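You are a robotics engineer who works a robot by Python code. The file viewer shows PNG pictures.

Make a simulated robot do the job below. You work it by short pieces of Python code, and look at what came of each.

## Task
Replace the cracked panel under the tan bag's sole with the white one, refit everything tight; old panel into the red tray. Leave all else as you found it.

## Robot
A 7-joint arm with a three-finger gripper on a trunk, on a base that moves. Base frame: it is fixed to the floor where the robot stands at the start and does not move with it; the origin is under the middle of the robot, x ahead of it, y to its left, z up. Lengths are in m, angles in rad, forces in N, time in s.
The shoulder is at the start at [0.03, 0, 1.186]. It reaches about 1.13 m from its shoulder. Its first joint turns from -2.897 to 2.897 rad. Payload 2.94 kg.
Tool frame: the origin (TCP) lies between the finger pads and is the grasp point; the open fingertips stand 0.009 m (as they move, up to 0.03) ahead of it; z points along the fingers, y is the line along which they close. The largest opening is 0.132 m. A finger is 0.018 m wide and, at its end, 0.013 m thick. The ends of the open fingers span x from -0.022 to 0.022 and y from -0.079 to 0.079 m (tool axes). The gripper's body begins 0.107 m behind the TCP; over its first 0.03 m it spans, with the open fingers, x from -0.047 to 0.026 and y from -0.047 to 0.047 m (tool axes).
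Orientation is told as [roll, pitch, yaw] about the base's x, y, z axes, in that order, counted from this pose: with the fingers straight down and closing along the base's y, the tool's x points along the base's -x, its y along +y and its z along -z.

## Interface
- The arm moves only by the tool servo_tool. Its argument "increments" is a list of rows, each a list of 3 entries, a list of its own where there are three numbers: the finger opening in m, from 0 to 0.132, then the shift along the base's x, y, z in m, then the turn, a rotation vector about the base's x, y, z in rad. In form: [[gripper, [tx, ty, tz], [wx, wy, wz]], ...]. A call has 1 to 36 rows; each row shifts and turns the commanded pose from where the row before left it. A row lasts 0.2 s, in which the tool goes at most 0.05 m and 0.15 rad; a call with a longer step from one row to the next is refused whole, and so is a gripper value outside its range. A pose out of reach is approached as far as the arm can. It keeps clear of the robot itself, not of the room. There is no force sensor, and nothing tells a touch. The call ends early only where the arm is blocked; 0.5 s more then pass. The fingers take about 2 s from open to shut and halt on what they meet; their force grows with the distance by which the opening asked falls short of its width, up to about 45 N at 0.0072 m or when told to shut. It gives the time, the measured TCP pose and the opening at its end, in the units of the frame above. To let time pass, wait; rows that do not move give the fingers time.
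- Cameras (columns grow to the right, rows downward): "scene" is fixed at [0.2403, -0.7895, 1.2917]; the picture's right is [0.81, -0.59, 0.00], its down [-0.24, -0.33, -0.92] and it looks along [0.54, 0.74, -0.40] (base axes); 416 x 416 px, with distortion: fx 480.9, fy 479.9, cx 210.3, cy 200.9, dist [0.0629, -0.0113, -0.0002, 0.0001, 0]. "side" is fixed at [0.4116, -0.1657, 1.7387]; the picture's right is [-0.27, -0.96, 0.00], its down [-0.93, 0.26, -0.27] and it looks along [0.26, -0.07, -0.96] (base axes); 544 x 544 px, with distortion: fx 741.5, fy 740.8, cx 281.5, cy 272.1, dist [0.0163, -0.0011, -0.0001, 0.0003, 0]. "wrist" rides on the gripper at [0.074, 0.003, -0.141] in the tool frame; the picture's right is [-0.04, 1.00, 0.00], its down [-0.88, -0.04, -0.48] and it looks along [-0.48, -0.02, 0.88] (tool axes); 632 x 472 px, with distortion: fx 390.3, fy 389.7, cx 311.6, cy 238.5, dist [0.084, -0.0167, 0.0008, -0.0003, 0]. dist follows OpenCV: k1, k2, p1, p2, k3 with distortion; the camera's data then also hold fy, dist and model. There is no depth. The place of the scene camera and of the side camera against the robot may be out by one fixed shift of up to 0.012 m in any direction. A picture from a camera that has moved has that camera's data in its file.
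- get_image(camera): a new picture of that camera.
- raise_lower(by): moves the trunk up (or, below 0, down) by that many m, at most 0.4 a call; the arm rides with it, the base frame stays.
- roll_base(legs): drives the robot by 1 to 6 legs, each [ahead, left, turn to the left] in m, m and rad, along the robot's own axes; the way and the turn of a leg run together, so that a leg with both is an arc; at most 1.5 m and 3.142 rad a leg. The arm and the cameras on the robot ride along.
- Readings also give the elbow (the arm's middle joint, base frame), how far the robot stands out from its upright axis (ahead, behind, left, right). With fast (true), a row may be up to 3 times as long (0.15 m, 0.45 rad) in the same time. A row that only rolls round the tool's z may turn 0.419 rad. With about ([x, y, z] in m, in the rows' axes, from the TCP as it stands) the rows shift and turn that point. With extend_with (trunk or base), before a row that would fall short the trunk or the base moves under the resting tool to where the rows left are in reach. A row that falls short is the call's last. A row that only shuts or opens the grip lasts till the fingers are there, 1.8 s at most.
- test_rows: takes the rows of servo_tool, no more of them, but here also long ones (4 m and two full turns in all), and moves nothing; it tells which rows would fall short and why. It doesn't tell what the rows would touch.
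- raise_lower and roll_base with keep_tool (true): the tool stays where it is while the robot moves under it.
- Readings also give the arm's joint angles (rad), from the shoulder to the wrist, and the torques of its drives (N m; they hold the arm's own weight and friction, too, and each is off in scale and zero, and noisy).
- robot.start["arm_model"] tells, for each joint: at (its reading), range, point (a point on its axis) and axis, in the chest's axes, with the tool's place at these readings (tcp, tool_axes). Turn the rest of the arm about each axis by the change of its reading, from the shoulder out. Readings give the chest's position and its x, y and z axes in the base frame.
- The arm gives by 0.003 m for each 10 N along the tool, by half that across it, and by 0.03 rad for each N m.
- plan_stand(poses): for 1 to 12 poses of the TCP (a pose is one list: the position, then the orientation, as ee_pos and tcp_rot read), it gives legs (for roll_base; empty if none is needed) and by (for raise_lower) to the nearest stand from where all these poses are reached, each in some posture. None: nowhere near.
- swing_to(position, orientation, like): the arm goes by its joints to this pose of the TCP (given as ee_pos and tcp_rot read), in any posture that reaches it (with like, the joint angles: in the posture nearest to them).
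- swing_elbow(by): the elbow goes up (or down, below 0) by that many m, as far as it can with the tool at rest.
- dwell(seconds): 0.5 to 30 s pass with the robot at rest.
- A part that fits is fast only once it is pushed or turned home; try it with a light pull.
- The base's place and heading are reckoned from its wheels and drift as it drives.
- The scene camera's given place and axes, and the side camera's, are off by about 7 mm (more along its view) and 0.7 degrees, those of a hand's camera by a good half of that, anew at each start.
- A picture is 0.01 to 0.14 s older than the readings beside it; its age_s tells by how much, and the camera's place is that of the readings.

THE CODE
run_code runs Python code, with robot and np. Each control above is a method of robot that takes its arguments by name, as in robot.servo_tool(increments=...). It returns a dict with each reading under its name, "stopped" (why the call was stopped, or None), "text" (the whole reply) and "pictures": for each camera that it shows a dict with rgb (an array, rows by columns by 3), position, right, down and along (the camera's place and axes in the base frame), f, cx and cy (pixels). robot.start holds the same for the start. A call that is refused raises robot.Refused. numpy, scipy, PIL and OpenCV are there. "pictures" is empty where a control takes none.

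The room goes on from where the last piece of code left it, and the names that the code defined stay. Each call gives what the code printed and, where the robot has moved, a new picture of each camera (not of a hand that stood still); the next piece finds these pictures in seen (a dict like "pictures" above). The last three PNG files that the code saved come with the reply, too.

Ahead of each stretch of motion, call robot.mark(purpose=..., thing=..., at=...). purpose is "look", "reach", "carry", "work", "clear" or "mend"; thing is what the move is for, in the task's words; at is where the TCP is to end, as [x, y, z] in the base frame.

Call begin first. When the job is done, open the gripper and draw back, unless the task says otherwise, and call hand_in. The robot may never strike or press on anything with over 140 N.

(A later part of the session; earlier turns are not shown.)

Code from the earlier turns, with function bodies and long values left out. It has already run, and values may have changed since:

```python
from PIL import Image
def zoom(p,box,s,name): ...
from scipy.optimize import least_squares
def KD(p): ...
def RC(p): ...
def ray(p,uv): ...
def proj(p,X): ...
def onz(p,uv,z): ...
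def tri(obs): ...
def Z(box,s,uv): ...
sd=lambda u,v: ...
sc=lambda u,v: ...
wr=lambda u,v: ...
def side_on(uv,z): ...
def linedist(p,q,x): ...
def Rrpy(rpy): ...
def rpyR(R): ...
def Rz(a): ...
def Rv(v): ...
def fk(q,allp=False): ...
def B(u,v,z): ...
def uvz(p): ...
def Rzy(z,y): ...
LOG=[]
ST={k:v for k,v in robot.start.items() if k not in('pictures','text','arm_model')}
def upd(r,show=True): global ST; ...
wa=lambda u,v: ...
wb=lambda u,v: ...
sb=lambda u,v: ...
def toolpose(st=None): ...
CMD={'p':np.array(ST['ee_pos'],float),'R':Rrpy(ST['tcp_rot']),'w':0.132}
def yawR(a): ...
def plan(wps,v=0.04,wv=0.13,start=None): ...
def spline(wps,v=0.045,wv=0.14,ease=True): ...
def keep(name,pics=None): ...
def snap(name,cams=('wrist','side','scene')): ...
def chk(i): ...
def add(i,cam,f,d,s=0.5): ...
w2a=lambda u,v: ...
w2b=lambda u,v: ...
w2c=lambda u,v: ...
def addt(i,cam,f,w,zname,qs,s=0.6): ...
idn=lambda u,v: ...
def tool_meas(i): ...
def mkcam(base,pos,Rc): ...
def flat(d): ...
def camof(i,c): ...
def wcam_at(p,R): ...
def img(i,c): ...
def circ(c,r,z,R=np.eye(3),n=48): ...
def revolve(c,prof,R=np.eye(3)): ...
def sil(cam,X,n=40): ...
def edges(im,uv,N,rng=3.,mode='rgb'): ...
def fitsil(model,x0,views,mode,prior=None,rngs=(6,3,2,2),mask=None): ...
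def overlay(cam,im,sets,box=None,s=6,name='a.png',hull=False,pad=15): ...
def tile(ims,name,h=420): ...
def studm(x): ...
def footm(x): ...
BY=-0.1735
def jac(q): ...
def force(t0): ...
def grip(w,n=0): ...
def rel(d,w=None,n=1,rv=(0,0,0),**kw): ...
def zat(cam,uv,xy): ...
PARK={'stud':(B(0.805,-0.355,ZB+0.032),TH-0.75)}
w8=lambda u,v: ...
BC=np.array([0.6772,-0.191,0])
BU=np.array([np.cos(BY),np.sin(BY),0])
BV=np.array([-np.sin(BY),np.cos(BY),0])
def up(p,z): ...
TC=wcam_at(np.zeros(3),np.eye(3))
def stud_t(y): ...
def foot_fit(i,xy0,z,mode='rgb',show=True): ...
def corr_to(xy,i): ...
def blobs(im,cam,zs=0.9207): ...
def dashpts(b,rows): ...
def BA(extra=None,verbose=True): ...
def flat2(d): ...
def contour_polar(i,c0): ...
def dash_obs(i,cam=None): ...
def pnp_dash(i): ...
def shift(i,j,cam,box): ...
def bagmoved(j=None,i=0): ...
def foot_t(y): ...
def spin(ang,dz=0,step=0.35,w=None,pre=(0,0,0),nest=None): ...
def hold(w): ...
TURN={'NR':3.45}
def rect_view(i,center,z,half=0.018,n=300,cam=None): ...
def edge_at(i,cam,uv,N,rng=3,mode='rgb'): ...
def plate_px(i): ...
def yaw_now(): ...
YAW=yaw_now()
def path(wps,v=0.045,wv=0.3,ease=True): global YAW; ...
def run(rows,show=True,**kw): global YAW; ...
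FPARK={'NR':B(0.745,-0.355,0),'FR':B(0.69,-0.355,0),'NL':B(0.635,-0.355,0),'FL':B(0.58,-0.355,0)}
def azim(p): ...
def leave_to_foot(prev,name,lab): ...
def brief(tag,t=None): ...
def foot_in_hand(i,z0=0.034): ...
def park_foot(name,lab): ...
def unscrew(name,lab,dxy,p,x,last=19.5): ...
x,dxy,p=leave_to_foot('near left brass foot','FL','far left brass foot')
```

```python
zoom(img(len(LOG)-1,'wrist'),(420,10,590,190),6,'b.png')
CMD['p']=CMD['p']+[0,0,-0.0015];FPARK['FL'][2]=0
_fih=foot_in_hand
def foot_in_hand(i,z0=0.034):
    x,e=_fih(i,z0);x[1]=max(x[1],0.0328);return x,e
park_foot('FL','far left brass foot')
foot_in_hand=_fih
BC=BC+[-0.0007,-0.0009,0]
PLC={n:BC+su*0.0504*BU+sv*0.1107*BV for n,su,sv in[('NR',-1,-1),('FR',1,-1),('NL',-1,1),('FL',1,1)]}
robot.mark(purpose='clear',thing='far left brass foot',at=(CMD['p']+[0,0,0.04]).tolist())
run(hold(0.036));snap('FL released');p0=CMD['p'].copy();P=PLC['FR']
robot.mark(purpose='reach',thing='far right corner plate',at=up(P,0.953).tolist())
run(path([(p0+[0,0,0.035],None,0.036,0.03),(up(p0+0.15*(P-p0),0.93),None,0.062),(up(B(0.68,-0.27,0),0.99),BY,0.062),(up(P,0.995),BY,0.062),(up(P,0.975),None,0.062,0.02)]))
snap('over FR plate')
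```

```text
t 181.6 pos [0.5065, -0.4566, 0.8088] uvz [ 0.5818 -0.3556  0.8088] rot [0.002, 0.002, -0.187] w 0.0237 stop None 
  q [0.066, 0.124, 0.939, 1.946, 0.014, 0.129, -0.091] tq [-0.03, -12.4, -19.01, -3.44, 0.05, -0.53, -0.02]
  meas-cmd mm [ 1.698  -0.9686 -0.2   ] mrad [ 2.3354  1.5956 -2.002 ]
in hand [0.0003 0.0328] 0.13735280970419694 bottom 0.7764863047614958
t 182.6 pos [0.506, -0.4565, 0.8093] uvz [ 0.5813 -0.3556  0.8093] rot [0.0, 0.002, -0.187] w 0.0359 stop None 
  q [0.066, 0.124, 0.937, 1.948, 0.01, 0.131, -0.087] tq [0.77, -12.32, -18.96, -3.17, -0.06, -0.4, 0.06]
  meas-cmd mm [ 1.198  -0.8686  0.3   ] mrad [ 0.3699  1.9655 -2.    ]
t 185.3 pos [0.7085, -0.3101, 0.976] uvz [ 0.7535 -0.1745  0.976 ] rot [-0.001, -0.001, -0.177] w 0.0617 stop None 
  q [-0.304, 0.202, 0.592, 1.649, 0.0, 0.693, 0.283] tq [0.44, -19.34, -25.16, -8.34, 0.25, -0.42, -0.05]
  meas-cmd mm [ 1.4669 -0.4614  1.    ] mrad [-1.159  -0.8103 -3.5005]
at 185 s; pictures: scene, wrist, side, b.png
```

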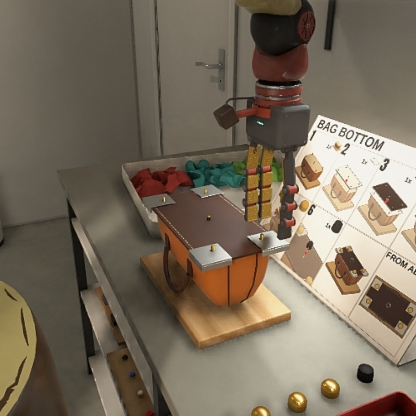

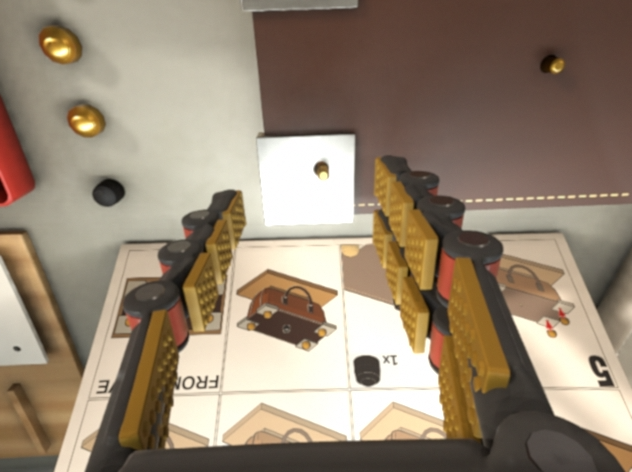

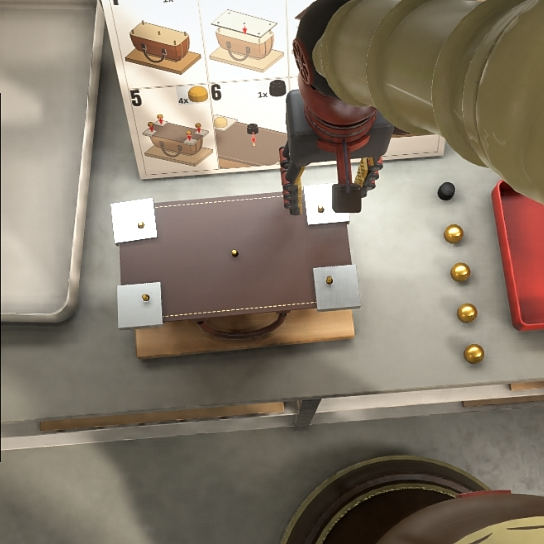

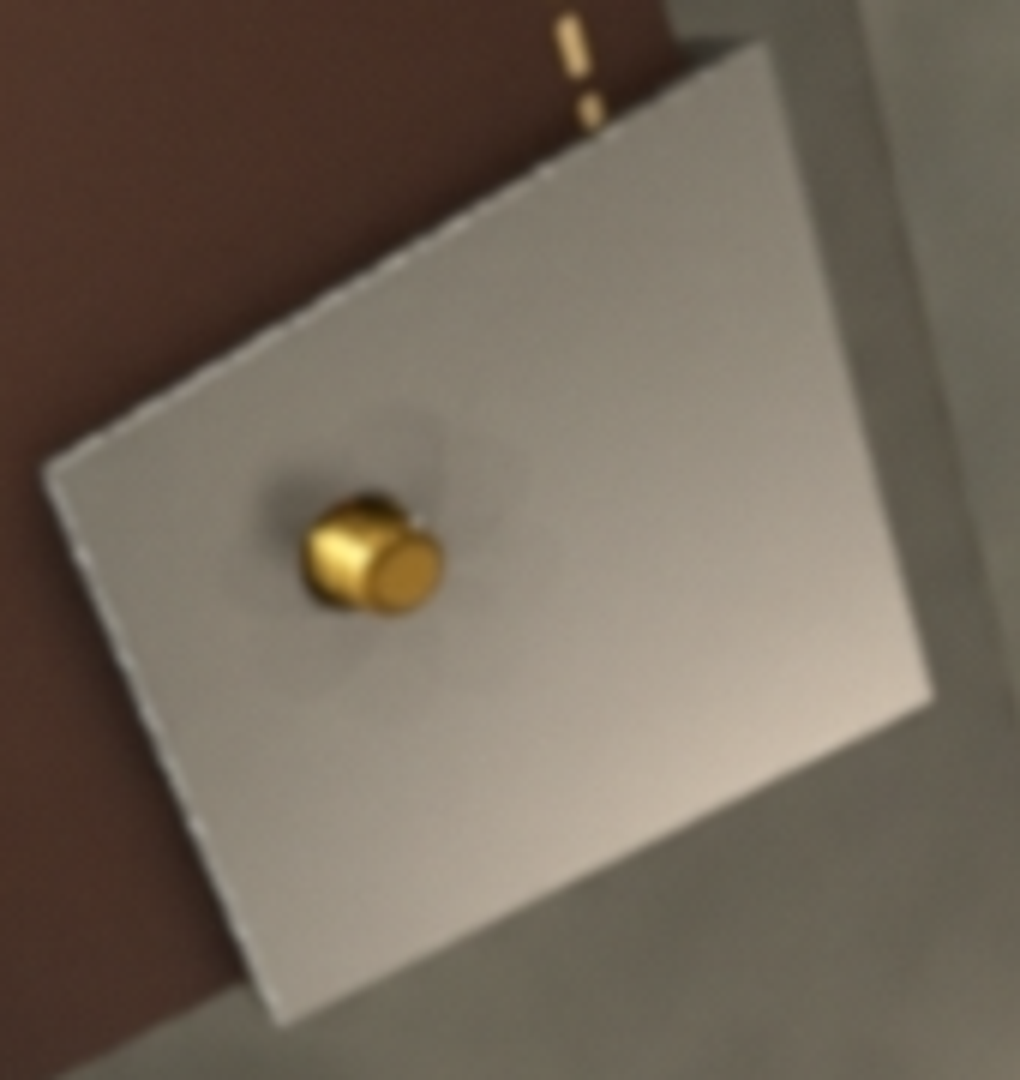

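```python
def rect(c,yaw,a,b,R=None):
    R=Rz(yaw) if R is None else R
    return np.array(c)+np.array([[-a,-b,0],[a,-b,0],[a,b,0],[-a,b,0]])/2@R.T
def dense(Q,n=12,m=0.08,sides=(0,1,2,3)):
    t=np.linspace(m,1-m,n)[:,None];return np.vstack([Q[k]+t*(Q[(k+1)%4]-Q[k]) for k in sides]),np.vstack([np.tile(Q[(k+1)%4]-Q[k],(n,1)) for k in sides])
def outline(Q): return dense(Q,20,0)[0]
def fitpoly(model,x0,views,prior=None,rngs=(7,4,2,1.5),n=12,sides=(0,1,2,3),mask=None,m=0.08):
    x=np.array(x0,float)
    for rng in rngs:
        T=[]
        for cam,im in views:
            X,D=dense(model(x),n,m,sides);uv=proj(cam,X);d=proj(cam,X+D*0.001)-uv;d/=np.linalg.norm(d,axis=1)[:,None];N=np.c_[d[:,1],-d[:,0]]
            o,w=edges(im,uv,N,rng,'rgb');ok=(w>2)&(uv[:,0]>3)&(uv[:,1]>3)&(uv[:,0]<im.shape[1]-4)&(uv[:,1]<im.shape[0]-4)
            if mask: ok&=mask(cam,uv)
            T.append((cam,ok,N[ok],(uv*N).sum(1)[ok]+o[ok]))
        def res(y):
            X=dense(model(y),n,m,sides)[0];r=[(proj(cam,X[ok])*N).sum(1)-h for cam,ok,N,h in T]
            if prior is not None: r.append((y-np.array(x0))/np.array(prior))
            return np.concatenate(r)
        s=least_squares(res,x,loss='cauchy',f_scale=0.5,x_scale=0.001);x=s.x
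    return x,np.median(np.abs(s.fun))
PS=0.0485
def plate_fit(i,c0,z,yaw0=None,name='a.png'):
    c=camof(i,'wrist');m=lambda y:rect([y[0],y[1],z],y[2],y[3],y[3])
    x,e=fitpoly(m,[c0[0],c0[1],BY if yaw0 is None else yaw0,PS],[(c,img(i,'wrist'))],prior=[1,1,1,0.0005])
    overlay(c,img(i,'wrist'),[outline(m(x))],s=6,pad=20,name=name);return x,e
i=len(LOG)-1;x,e=plate_fit(i,PLC['FR'],0.923);p,R=tool_meas(i);print(x,e,p,'in tool',R.T@(np.r_[x[:2],0.923]-p))
```

```text
[ 0.7049 -0.3106 -0.1873  0.0486] 0.14485961248374224 [ 0.7082 -0.3107  0.9746] in tool [ 0.0033 -0.0005  0.0515]
at 185 s; pictures: a.png
```

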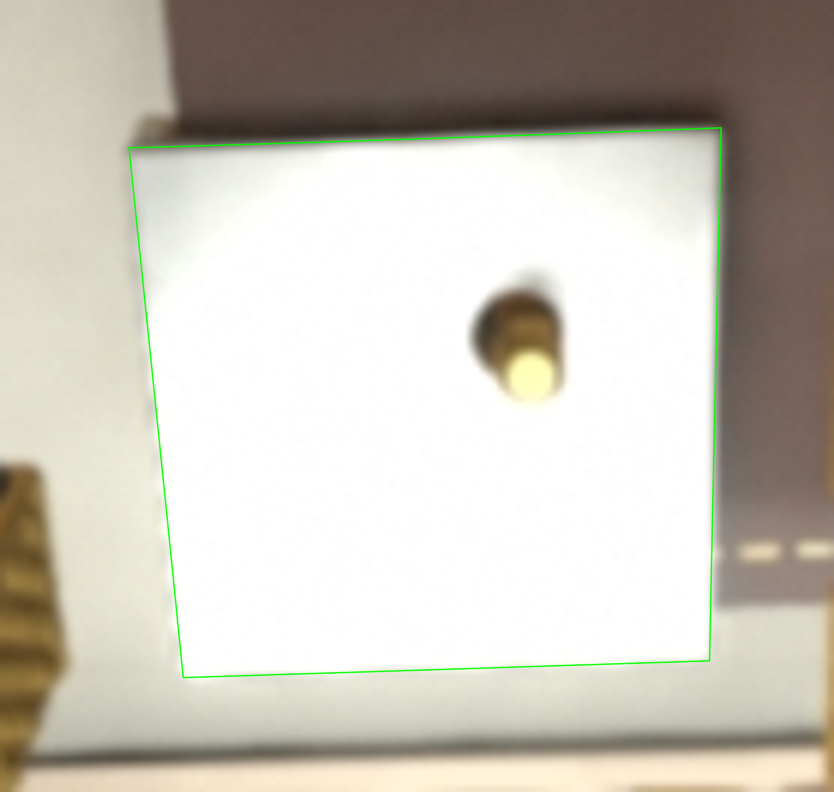

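```python
def anchor(i=None):
    global YAW
    p,R=tool_meas(len(LOG)-1 if i is None else i);CMD['p']=p.copy();return p,R
PGRIP={}
def take_plate(name,lab,x):
    p,R=anchor();t0=ST['joint torques'];ym=rpyR(R)[2]
    g=np.r_[x[:2],0.9530]
    run(path([(g+[0,0,0.006],YAW+x[2]-ym,0.058,0.015),(g,None,0.058,0.006)]),False);brief('down',t0)
    robot.mark(purpose='work',thing=lab+': lift off its post',at=(g+[0,0,0.02]).tolist())
    run(hold(0.043),False);brief('grip',t0);snap(name+' plate gripped');t0=ST['joint torques']
    run(path([(CMD['p']+[0,0,0.016],None,None,0.005)]),False);brief('lift',t0);snap(name+' plate lifted');bagmoved()
    n=len(LOG);tile([np.array(Image.fromarray(img(i,'wrist')).crop((200,120,420,300))) for i in(n-2,n-1)],'a.png',520)
take_plate('FR','far right corner plate',x)
```

```text
down z 0.9531 w 0.0576 q7 0.297 tq7 -0.07 err [-0.6  1.8  0.1] yawerr -2.9 F [ 0.3  0.9 -1.1] None
grip z 0.9522 w 0.049 q7 0.3 tq7 0.09 err [-1.3  1.2 -0.8] yawerr -2.9 F [-1.4  1.4  0.5] None
lift z 0.9688 w 0.049 q7 0.297 tq7 -0.06 err [-1.   0.2 -0.2] yawerr -2.9 F [ 2.2 -0.2 -1.5] None
board NR [-0.36  0.74] board FR [-0.01  0.65] bag [-0.2   0.56] ref tray [0.01 0.01]
at 189 s; pictures: scene, wrist, side, a.png
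```

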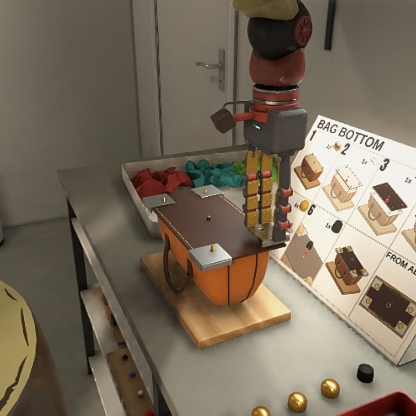

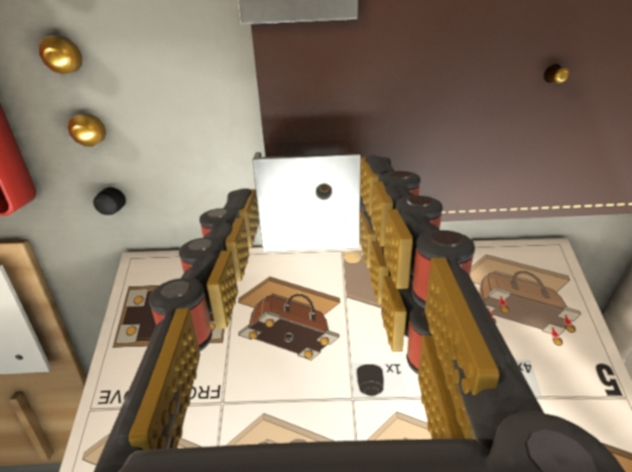

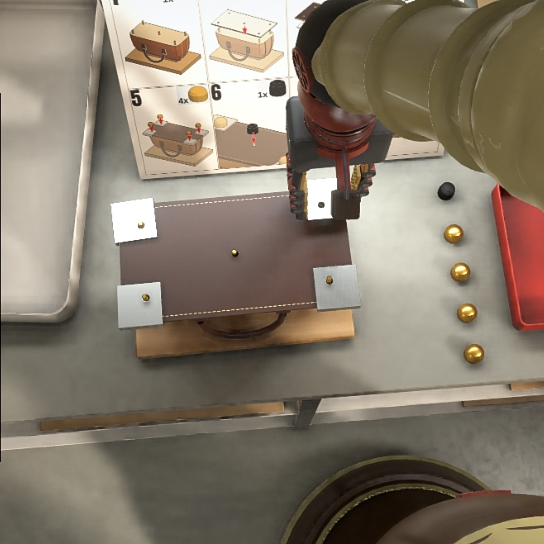

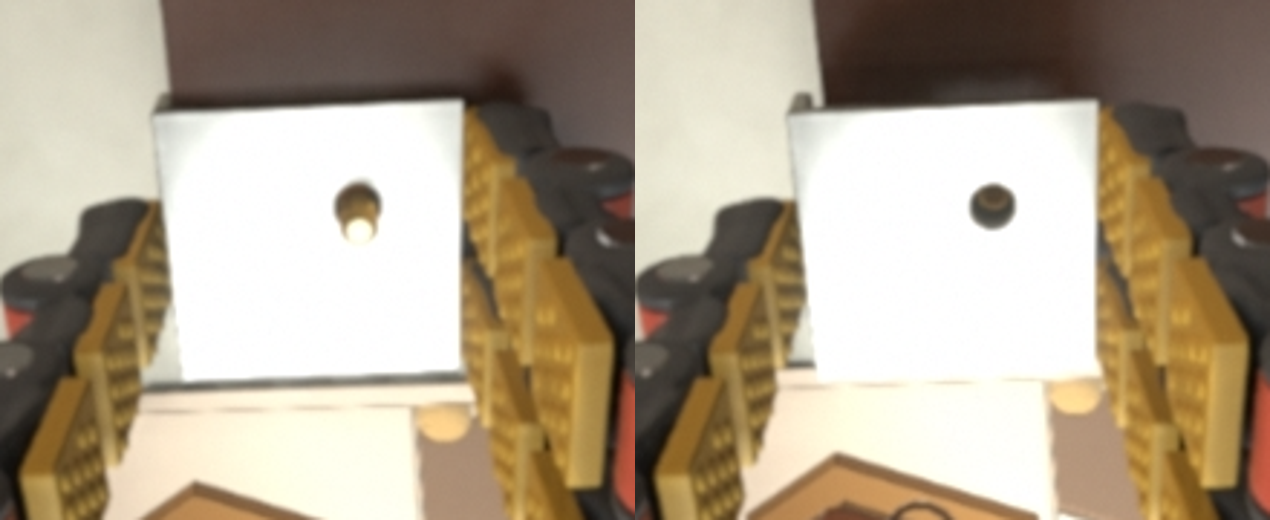

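```python
PPARK={'FR':B(0.78,-0.282,0),'NR':B(0.715,-0.282,0),'FL':B(0.65,-0.282,0),'NL':B(0.585,-0.282,0)}
def plate_in_hand(i,x0=(0,0,0.030,0,0,0),prior=(1,1,1,0.05,0.05,1)):
    m=lambda y:rect(y[:3],0,PS,PS,R=Rv(y[3:6]))
    return fitpoly(m,x0,[(TC,img(i,'wrist'))],prior=prior,rngs=(5,3,2,1.5))
def park_plate(name,lab,nxt,nlab):
    x,e=plate_in_hand(len(LOG)-1);print('in hand',x*1000,e);PGRIP[name]=x
    anchor();pk=up(PPARK[name],0.8163);p0=CMD['p'].copy()
    robot.mark(purpose='carry',thing=lab+' to the bench',at=pk.tolist())
    run(path([(up(p0,0.985),None,None,0.02),(up(B(0.3*uvz(p0)[0]+0.7*uvz(pk)[0],-0.275,0),0.985),BY,None,0.04),(up(pk,0.94),BY,None,0.04),(up(pk,0.835),None,None,0.04),(pk,None,None,0.01)]),False);brief('set')
    snap(name+' plate down');PARK['p'+name]=(np.array(ST['ee_pos']),YAW)
    robot.mark(purpose='clear',thing=lab,at=(CMD['p']+[0,0,0.04]).tolist())
    run(hold(0.06),False);snap(name+' plate released');brief('released')
    if nxt is None: return
    p0=CMD['p'].copy();P=PLC[nxt]
    robot.mark(purpose='reach',thing=nlab,at=up(P,0.953).tolist())
    run(path([(p0+[0,0,0.03],None,0.06,0.03),(up(p0,0.94),None,0.06),(up(B(0.5*(uvz(p0)[0]+uvz(P)[0]),-0.255,0),0.99),BY,0.06),(up(P,0.99),BY,0.06),(up(P,0.975),None,0.06,0.02)]))
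    snap('over '+nxt+' plate');i=len(LOG)-1;x,e=plate_fit(i,P,0.923);p,R=tool_meas(i);print(x,e,p,'in tool',R.T@(np.r_[x[:2],0.923]-p))
    return x
x=park_plate('FR','far right corner plate','NR','near right corner plate')
```

```text
in hand [ -0.2102  -0.1741  28.0154 -36.2363  -4.3461  -8.8766] 0.11331983475159291
set z 0.8187 w 0.049 q7 0.079 tq7 -0.01 err [ 0.5 -1.   2.4] yawerr -2.5 F  None
released z 0.8152 w 0.06 q7 0.082 tq7 0.05 err [-0.5  1.3 -1.1] yawerr -2.5 F  None
t 195.4 pos [0.6078, -0.2906, 0.9739] uvz [ 0.6509 -0.1738  0.9739] rot [0.002, 0.0, -0.178] w 0.06 stop None 
  q [-0.372, 0.0, 0.658, 1.888, 0.0, 0.592, 0.351] tq [-0.32, -14.38, -22.0, -7.95, 0.19, -0.36, -0.01]
  meas-cmd mm [ 0.0536  1.6374 -1.1   ] mrad [ 1.9692 -0.3497 -4.5   ]
[ 0.6058 -0.2916 -0.1865  0.0486] 0.0931547489904716 [ 0.6077 -0.2904  0.9746] in tool [ 0.0017 -0.0015  0.0516]
at 195 s; pictures: scene, wrist, side, a.png
```

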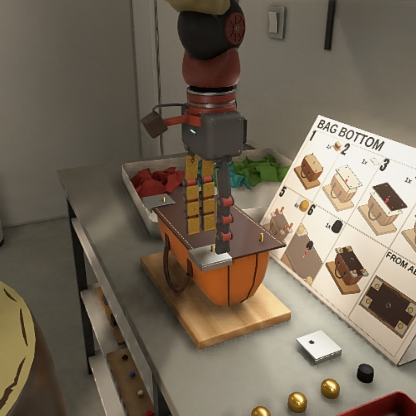

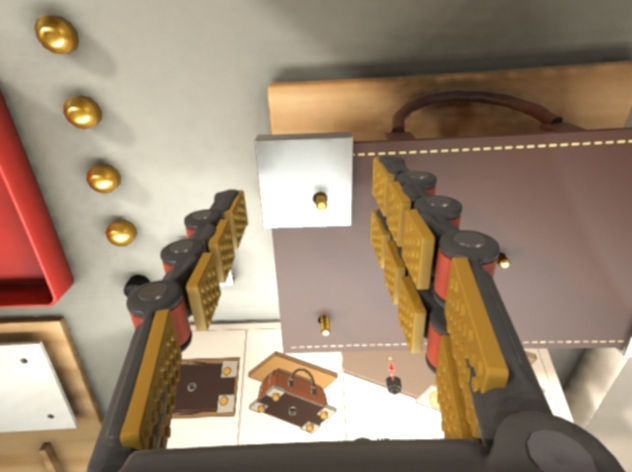

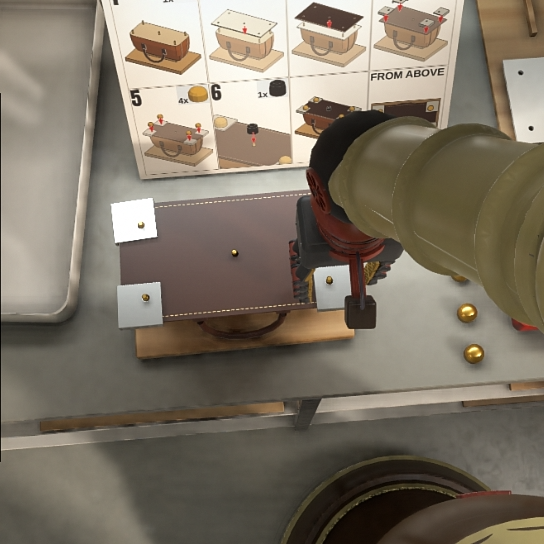

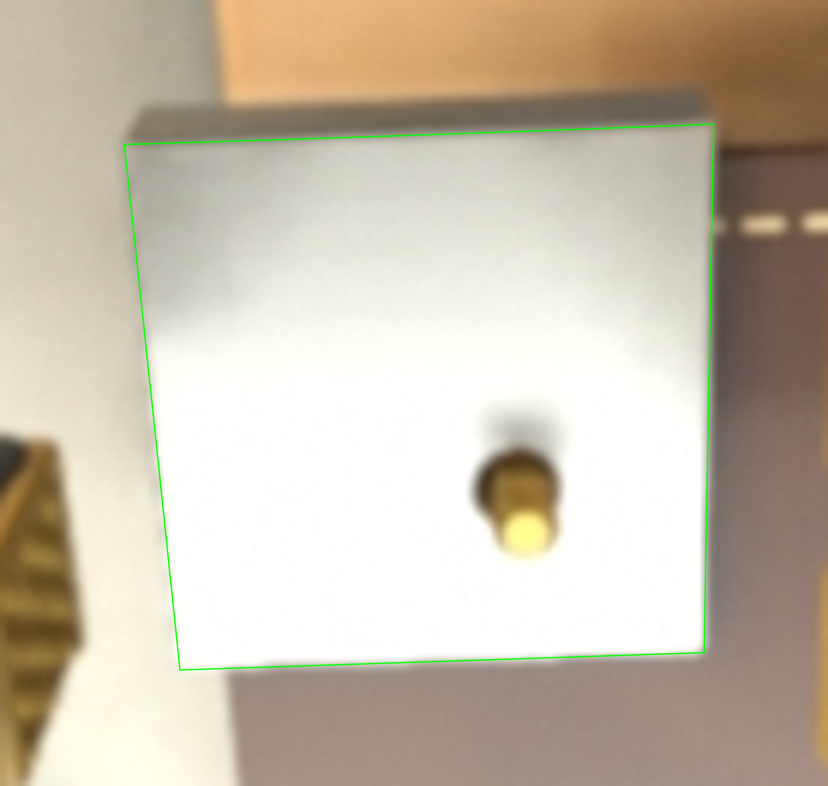

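```python
take_plate('NR','near right corner plate',x)
```

```text
down z 0.9521 w 0.0585 q7 0.342 tq7 0.09 err [ 1.2 -1.8 -0.9] yawerr -0.7 F [-0.4 -2.1  2.2] None
grip z 0.9521 w 0.0489 q7 0.356 tq7 -0.03 err [ 1.1 -1.5 -0.9] yawerr -2.7 F [-0.9 -0.5  2.2] None
lift z 0.9698 w 0.0489 q7 0.353 tq7 -0.06 err [ 0.6 -1.6  0.8] yawerr -2.7 F [ 1.1 -0.8 -1.1] None
board NR [-0.38  0.74] board FR [-0.03  0.62] bag [-0.16  0.48] ref tray [0.01 0.01]
at 200 s; pictures: scene, wrist, side, a.png
```

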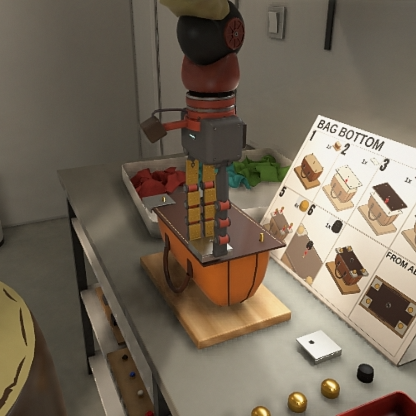

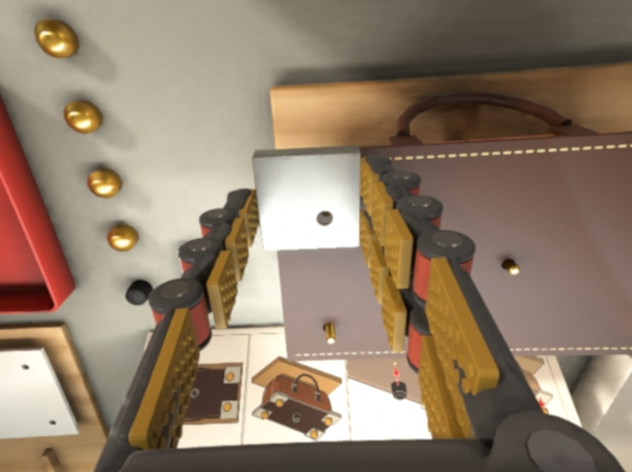

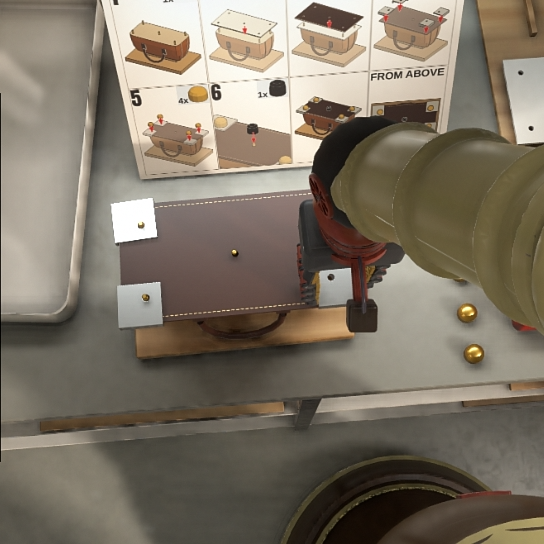

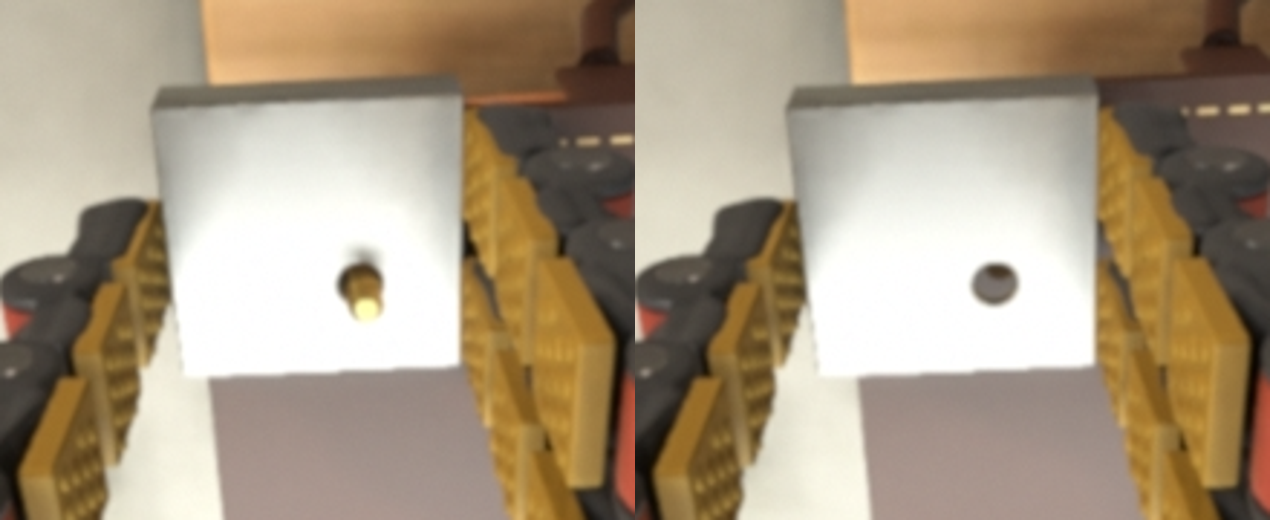

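```python
def park_plate(name,lab,nxt,nlab):
    x,e=plate_in_hand(len(LOG)-1);print('in hand',x*1000,e);PGRIP[name]=x
    anchor();pk=up(PPARK[name],0.8172);p0=CMD['p'].copy()
    robot.mark(purpose='carry',thing=lab+' to the bench',at=pk.tolist())
    run(path([(up(p0,0.987),None,None,0.02),(up(B(0.3*uvz(p0)[0]+0.7*uvz(pk)[0],-0.275,0),0.987),BY,None,0.04),(up(pk,0.94),BY,None,0.04),(up(pk,0.835),None,None,0.04),(pk,None,None,0.01)]),False);brief('set')
    snap(name+' plate down');PARK['p'+name]=(np.array(ST['ee_pos']),YAW)
    robot.mark(purpose='clear',thing=lab,at=(CMD['p']+[0,0,0.04]).tolist())
    run(hold(0.06),False);snap(name+' plate released');brief('released')
    if nxt is None: return
    p0=CMD['p'].copy();P=PLC[nxt]
    robot.mark(purpose='reach',thing=nlab,at=up(P,0.953).tolist())
    run(path([(p0+[0,0,0.03],None,0.06,0.03),(up(p0,0.94),None,0.06),(up(B(0.7*uvz(p0)[0]+0.3*uvz(P)[0],-0.255,0),0.99),BY,0.06),(up(P,0.99),BY,0.06),(up(P,0.975),None,0.06,0.02)]))
    snap('over '+nxt+' plate');i=len(LOG)-1;x,e=plate_fit(i,P,0.923);p,R=tool_meas(i);print(x,e,p,'in tool',R.T@(np.r_[x[:2],0.923]-p))
    return x
x=park_plate('NR','near right corner plate','FL','far left corner plate')
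```

```text
in hand [  0.2056  -0.013   29.4616 -12.9011   9.1631  -9.1393] 0.11635677306458092
set z 0.819 w 0.0489 q7 0.087 tq7 -0.04 err [1.2 0.1 1.8] yawerr -4.5 F  None
released z 0.816 w 0.0606 q7 0.091 tq7 -0.06 err [-0.   0.4 -1.2] yawerr -4.5 F  None
t 206.5 pos [0.7454, -0.0918, 0.9743] uvz [0.7496 0.0469 0.9743] rot [-0.001, 0.0, -0.178] w 0.0606 stop None 
  q [-0.648, 0.421, 0.503, 1.386, -0.002, 0.827, 0.628] tq [-1.08, -23.8, -27.1, -10.16, 0.21, -0.42, -0.03]
  meas-cmd mm [ 0.1464 -0.2374 -0.7   ] mrad [-0.9846  0.1748 -4.5   ]
[ 0.7464 -0.0913 -0.1228  0.0486] 0.12489271981604588 [ 0.7458 -0.0917  0.9745] in tool [-0.0005  0.0005  0.0515]
at 206 s; pictures: scene, wrist, side, a.png
```

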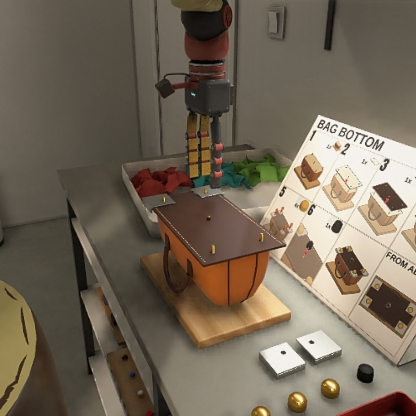

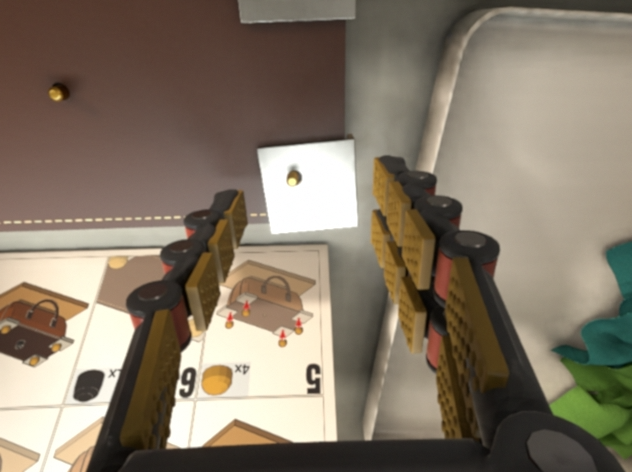

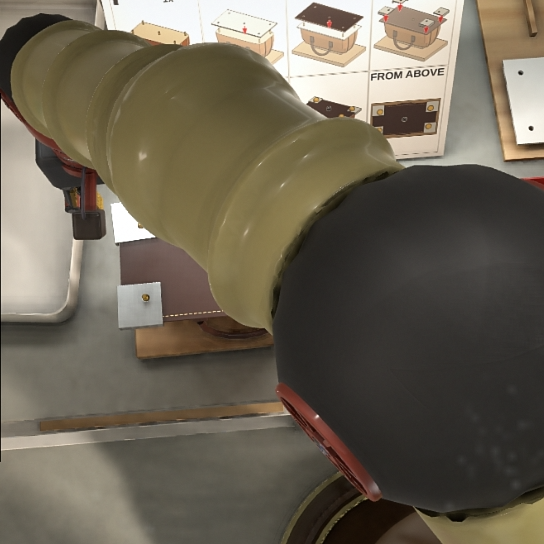

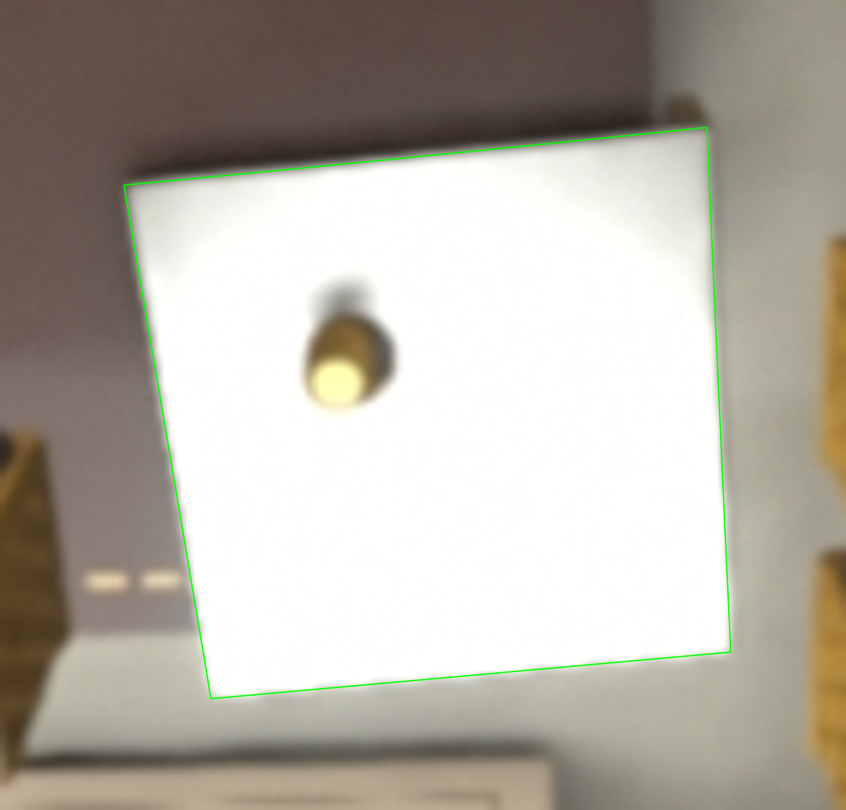

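```python
take_plate('FL','far left corner plate',x)
```

```text
down z 0.954 w 0.0579 q7 0.571 tq7 0.01 err [-0.1  0.3  1. ] yawerr -7.1 F [ 0.1 -1.6  0.5] None
grip z 0.9539 w 0.049 q7 0.576 tq7 -0.01 err [-0.5  0.3  0.9] yawerr -4.1 F [-0.4  1.   0.1] None
lift z 0.9685 w 0.049 q7 0.572 tq7 -0.07 err [-0.7  1.4 -0.5] yawerr -4.1 F [ 1.1 -1.7  0.7] None
board NR [-0.37  0.69] board FR [-0.02  0.64] bag [-0.19  0.55] ref tray [-0.    0.01]
at 211 s; pictures: scene, wrist, side, a.png
```

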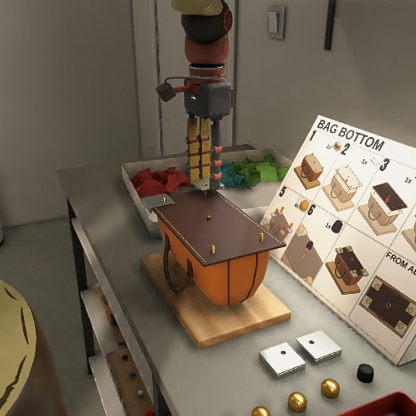

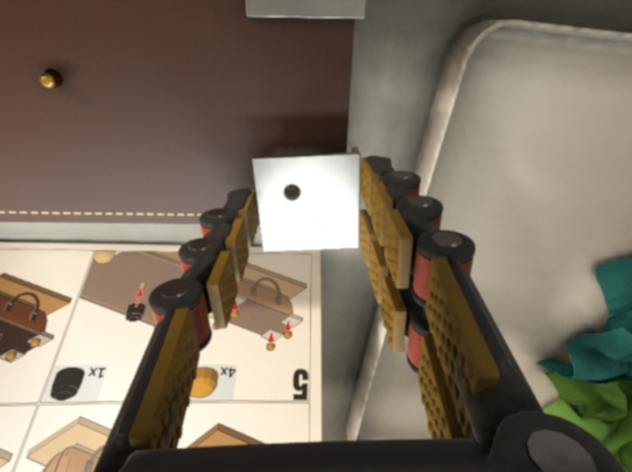

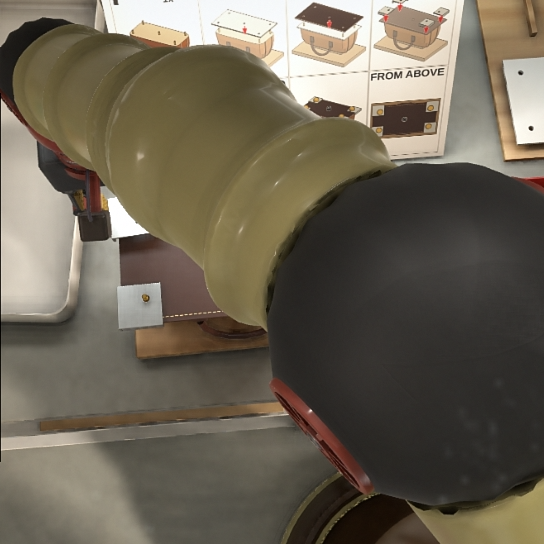

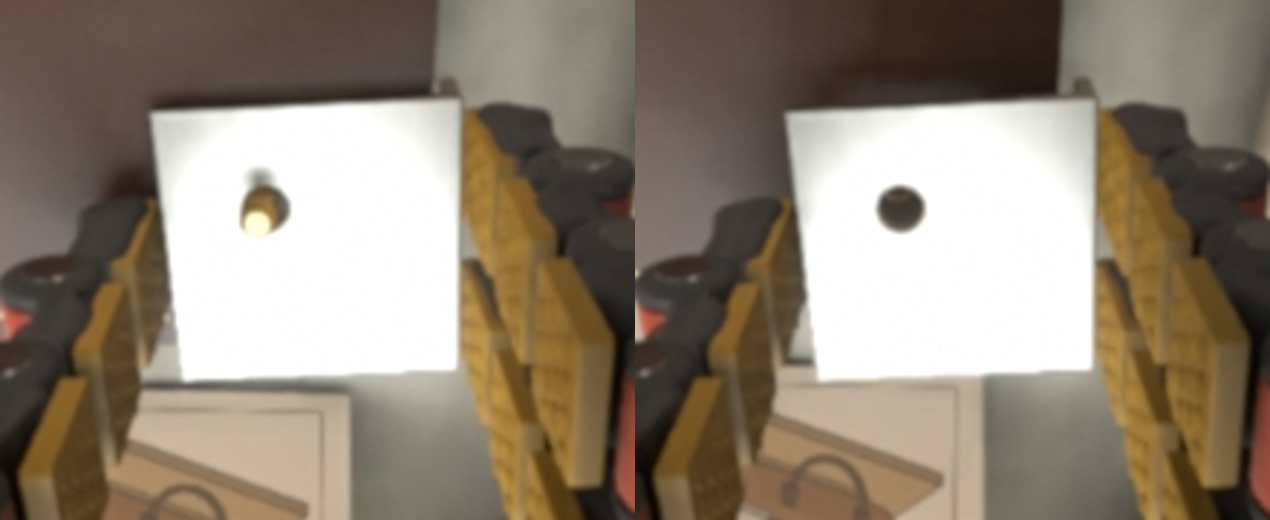

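```python
x=park_plate('FL','far left corner plate','NL','near left corner plate')
```

```text
in hand [-0.5193 -0.2556 29.9724 -1.4391 -9.9793 -3.5878] 0.06638452454824062
set z 0.8171 w 0.0425 q7 0.089 tq7 -0.1 err [ 0.3 -0.3 -0.1] yawerr -0.5 F  None
released z 0.8166 w 0.0603 q7 0.094 tq7 -0.12 err [ 0.7 -0.4 -0.6] yawerr -0.5 F  None
t 218.4 pos [0.646, -0.075, 0.9757] uvz [0.6488 0.0451 0.9757] rot [0.001, 0.001, -0.174] w 0.0603 stop None 
  q [-0.752, 0.241, 0.578, 1.599, 0.002, 0.721, 0.728] tq [0.27, -20.0, -26.43, -9.29, 0.24, -0.41, -0.11]
  meas-cmd mm [ 0.0331 -0.8386  0.7   ] mrad [ 1.1578  0.8121 -0.5005]
[ 0.6451 -0.0751 -0.1788  0.0484] 0.0845451447120098 [ 0.6462 -0.0753  0.9748] in tool [ 0.0011 -0.0001  0.0518]
at 218 s; pictures: scene, wrist, side, a.png
```

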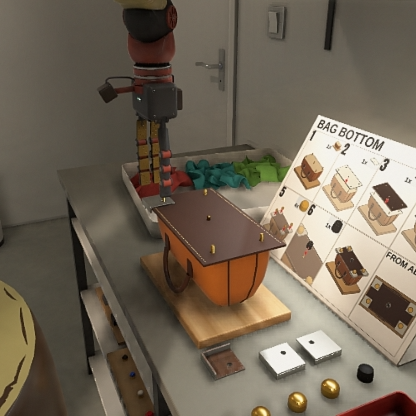

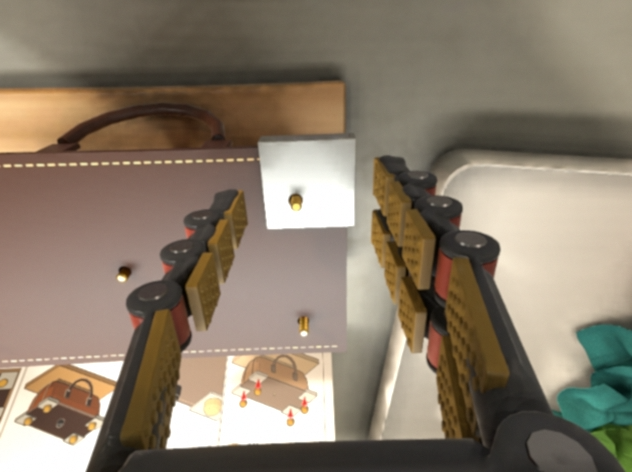

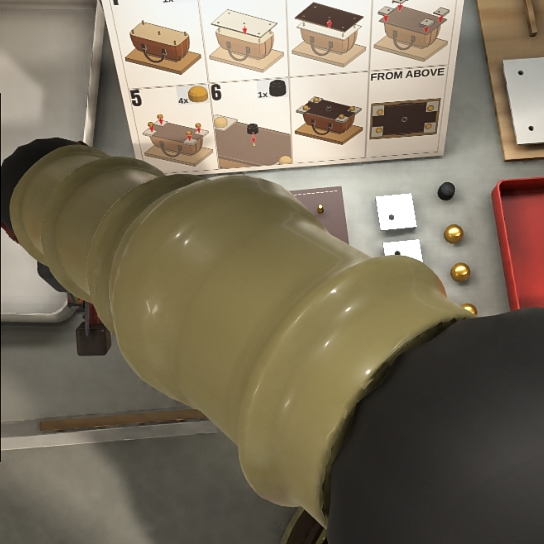

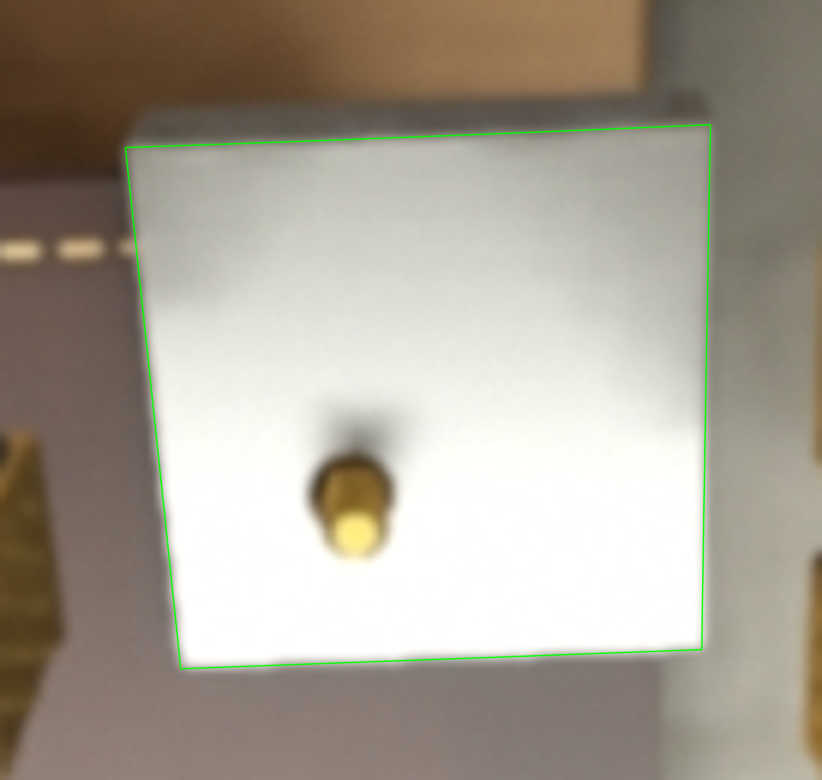

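```python
n=len(LOG);print([(i,LOG[i][0]) for i in range(n-5,n)])
zoom(img(n-1,'scene'),(180,320,350,416),7.5,'a.png');zoom(img(n-3,'wrist'),(200,40,632,340),3,'b.png');zoom(img(n-3,'side'),(290,200,500,380),6,'c.png')
```

```text
[(93, 'FL plate gripped'), (94, 'FL plate lifted'), (95, 'FL plate down'), (96, 'FL plate released'), (97, 'over NL plate')]
at 218 s; pictures: a.png, b.png, c.png
```

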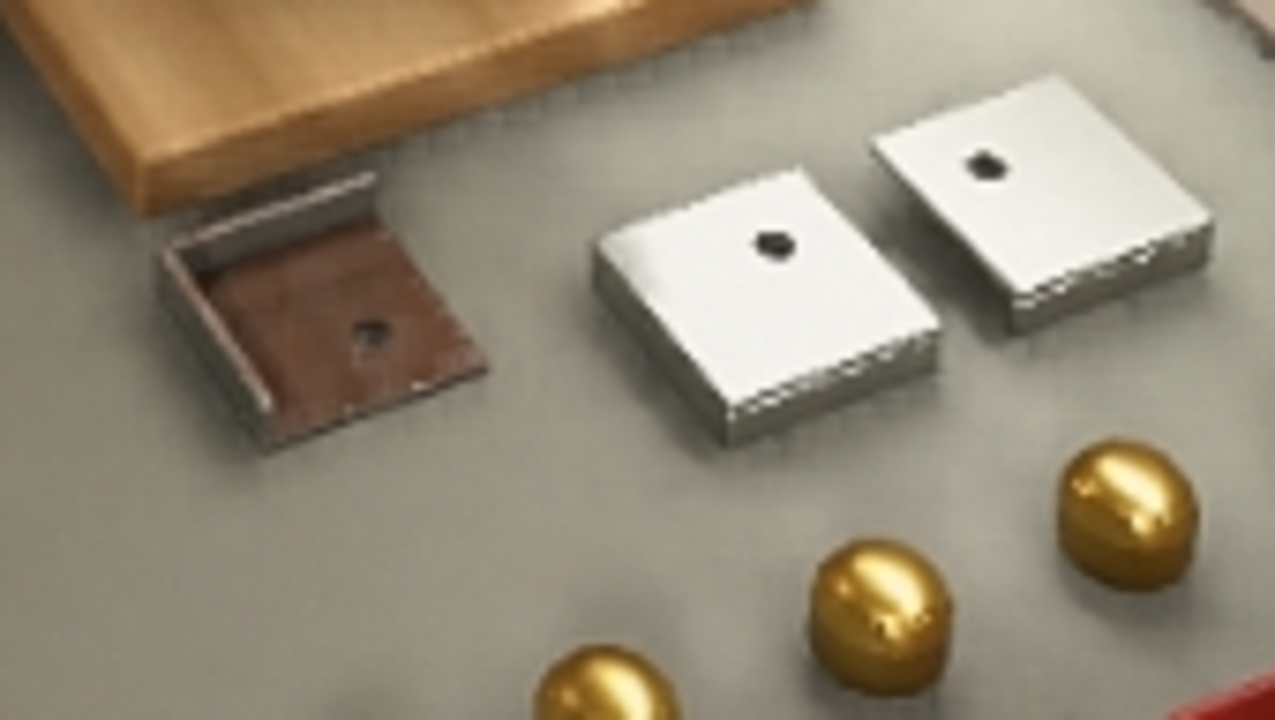

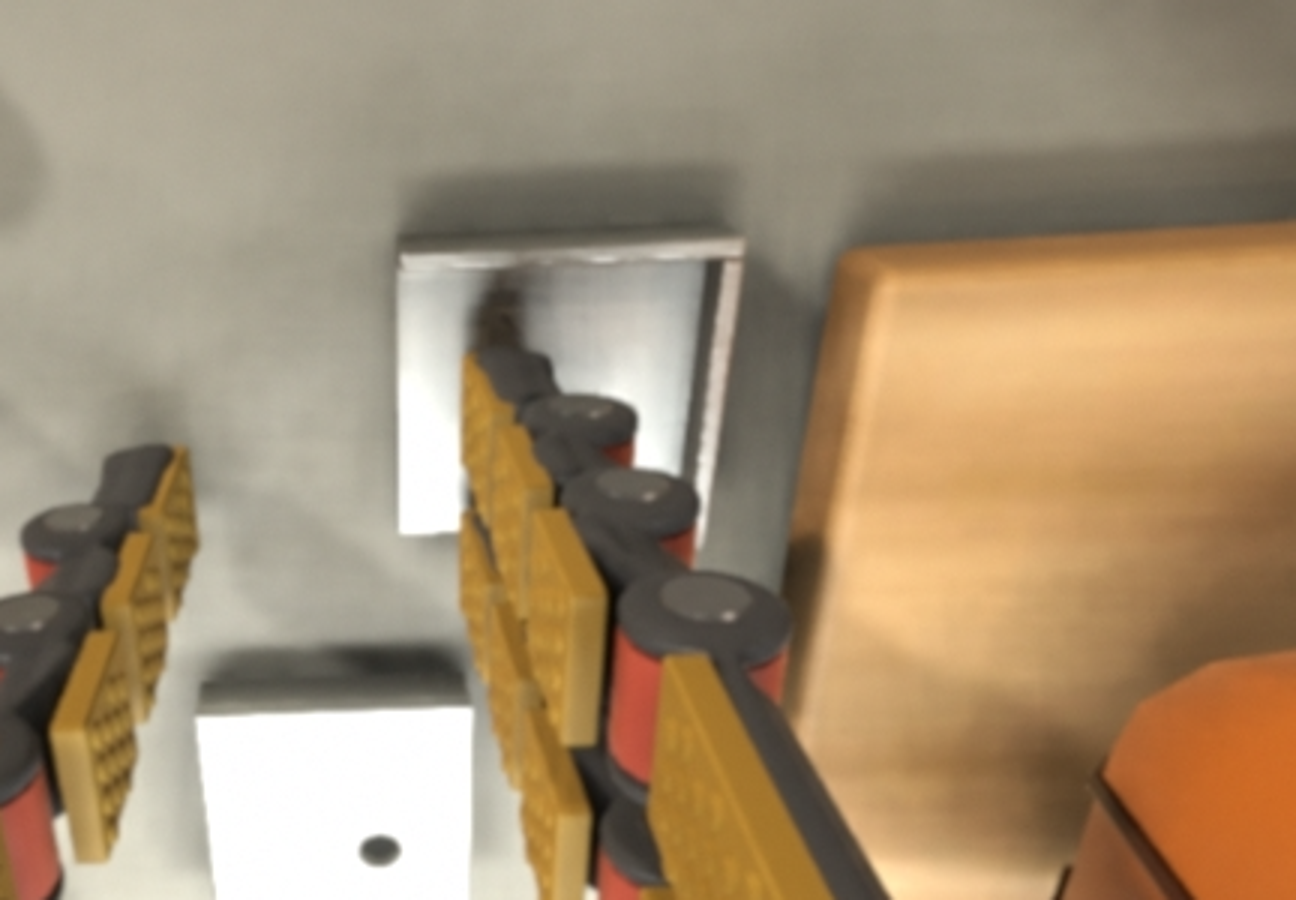

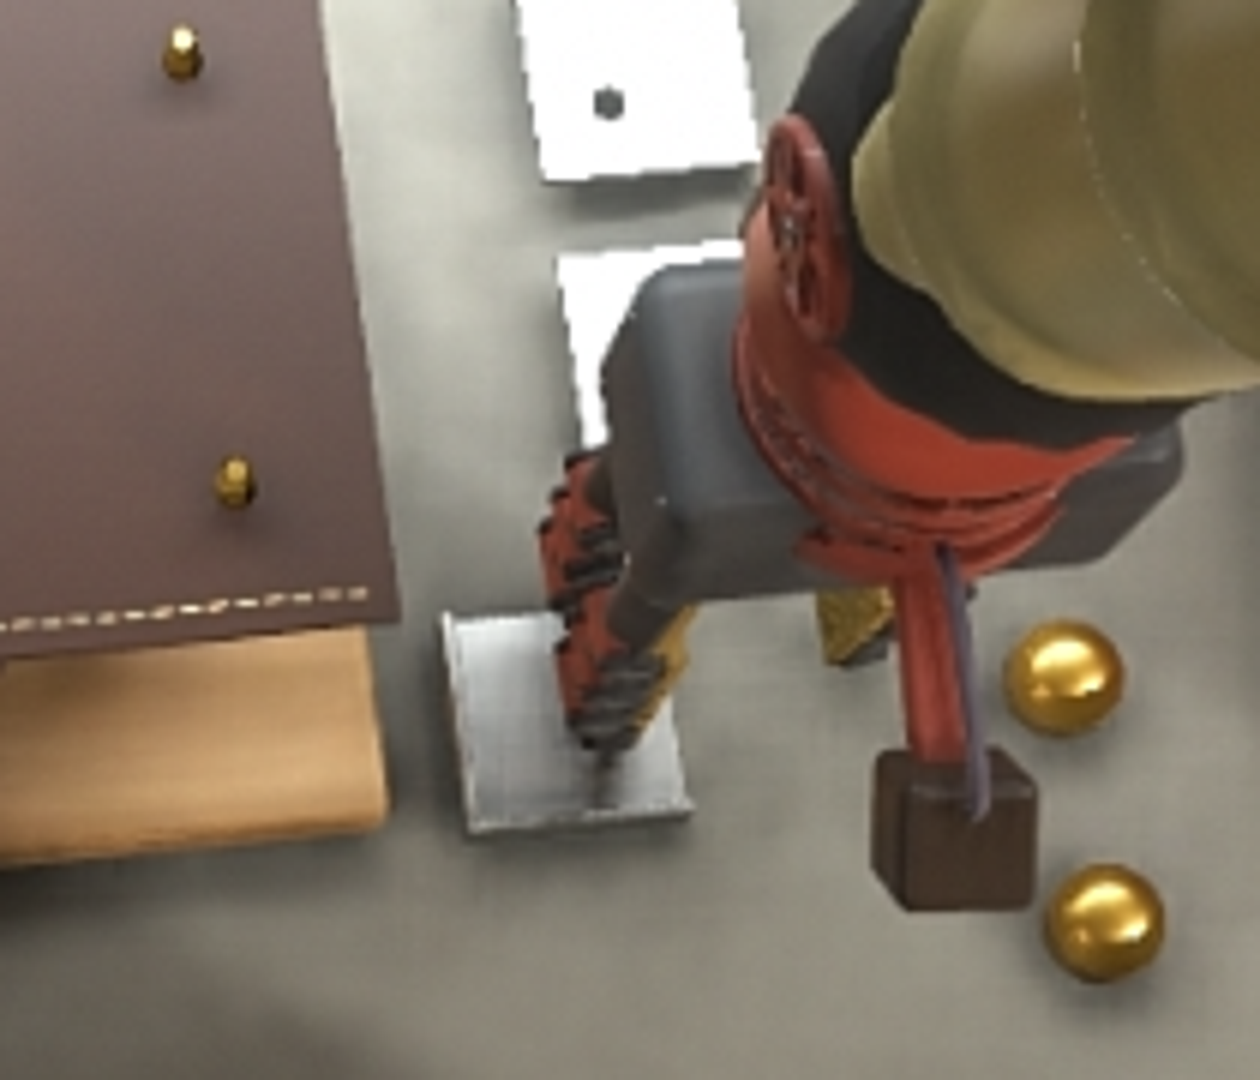

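```python
i=95;c=camof(i,'wrist')
for q in[(400,250),(745,238),(400,533),(735,262)]: print(uvz(onz(c,Z((200,40),3,q),0.7795 if q[1]>400 else 0.787)))
anchor()
robot.mark(purpose='reach',thing='near left corner plate',at=[float(x[0]),float(x[1]),0.952])
yn=x[2]-np.pi/2
run(spin(yn-YAW,dz=-0.007,step=0.4,nest=np.zeros(3),pre=np.r_[x[:2]-CMD['p'][:2],0]))
snap('over NL plate 2');i=len(LOG)-1;x,e=plate_fit(i,PLC['NL'],0.923);p,R=tool_meas(i);print(x,e,p,'in tool',R.T@(np.r_[x[:2],0.923]-p))
```

```text
[ 0.6121 -0.2704  0.787 ]
[ 0.6125 -0.2214  0.787 ]
[ 0.6605 -0.2702  0.7795]
[ 0.6158 -0.2223  0.787 ]
t 219.8 pos [0.6461, -0.074, 0.9679] uvz [0.6487 0.0461 0.9679] rot [-0.002, -0.004, -1.753] w 0.0603 stop None 
  q [-0.756, 0.25, 0.585, 1.597, -0.003, 0.71, 2.314] tq [0.39, -19.64, -25.6, -9.17, 0.04, -0.31, 0.01]
  meas-cmd mm [1.017  1.1363 0.0824] mrad [-3.5759  2.6857 -3.3701]
[ 0.6465 -0.075  -0.179   0.0489] 0.09524205356792947 [ 0.646  -0.0741  0.9682] in tool [-0.0007  0.0008  0.0452]
at 220 s; pictures: scene, wrist, side, a.png
```

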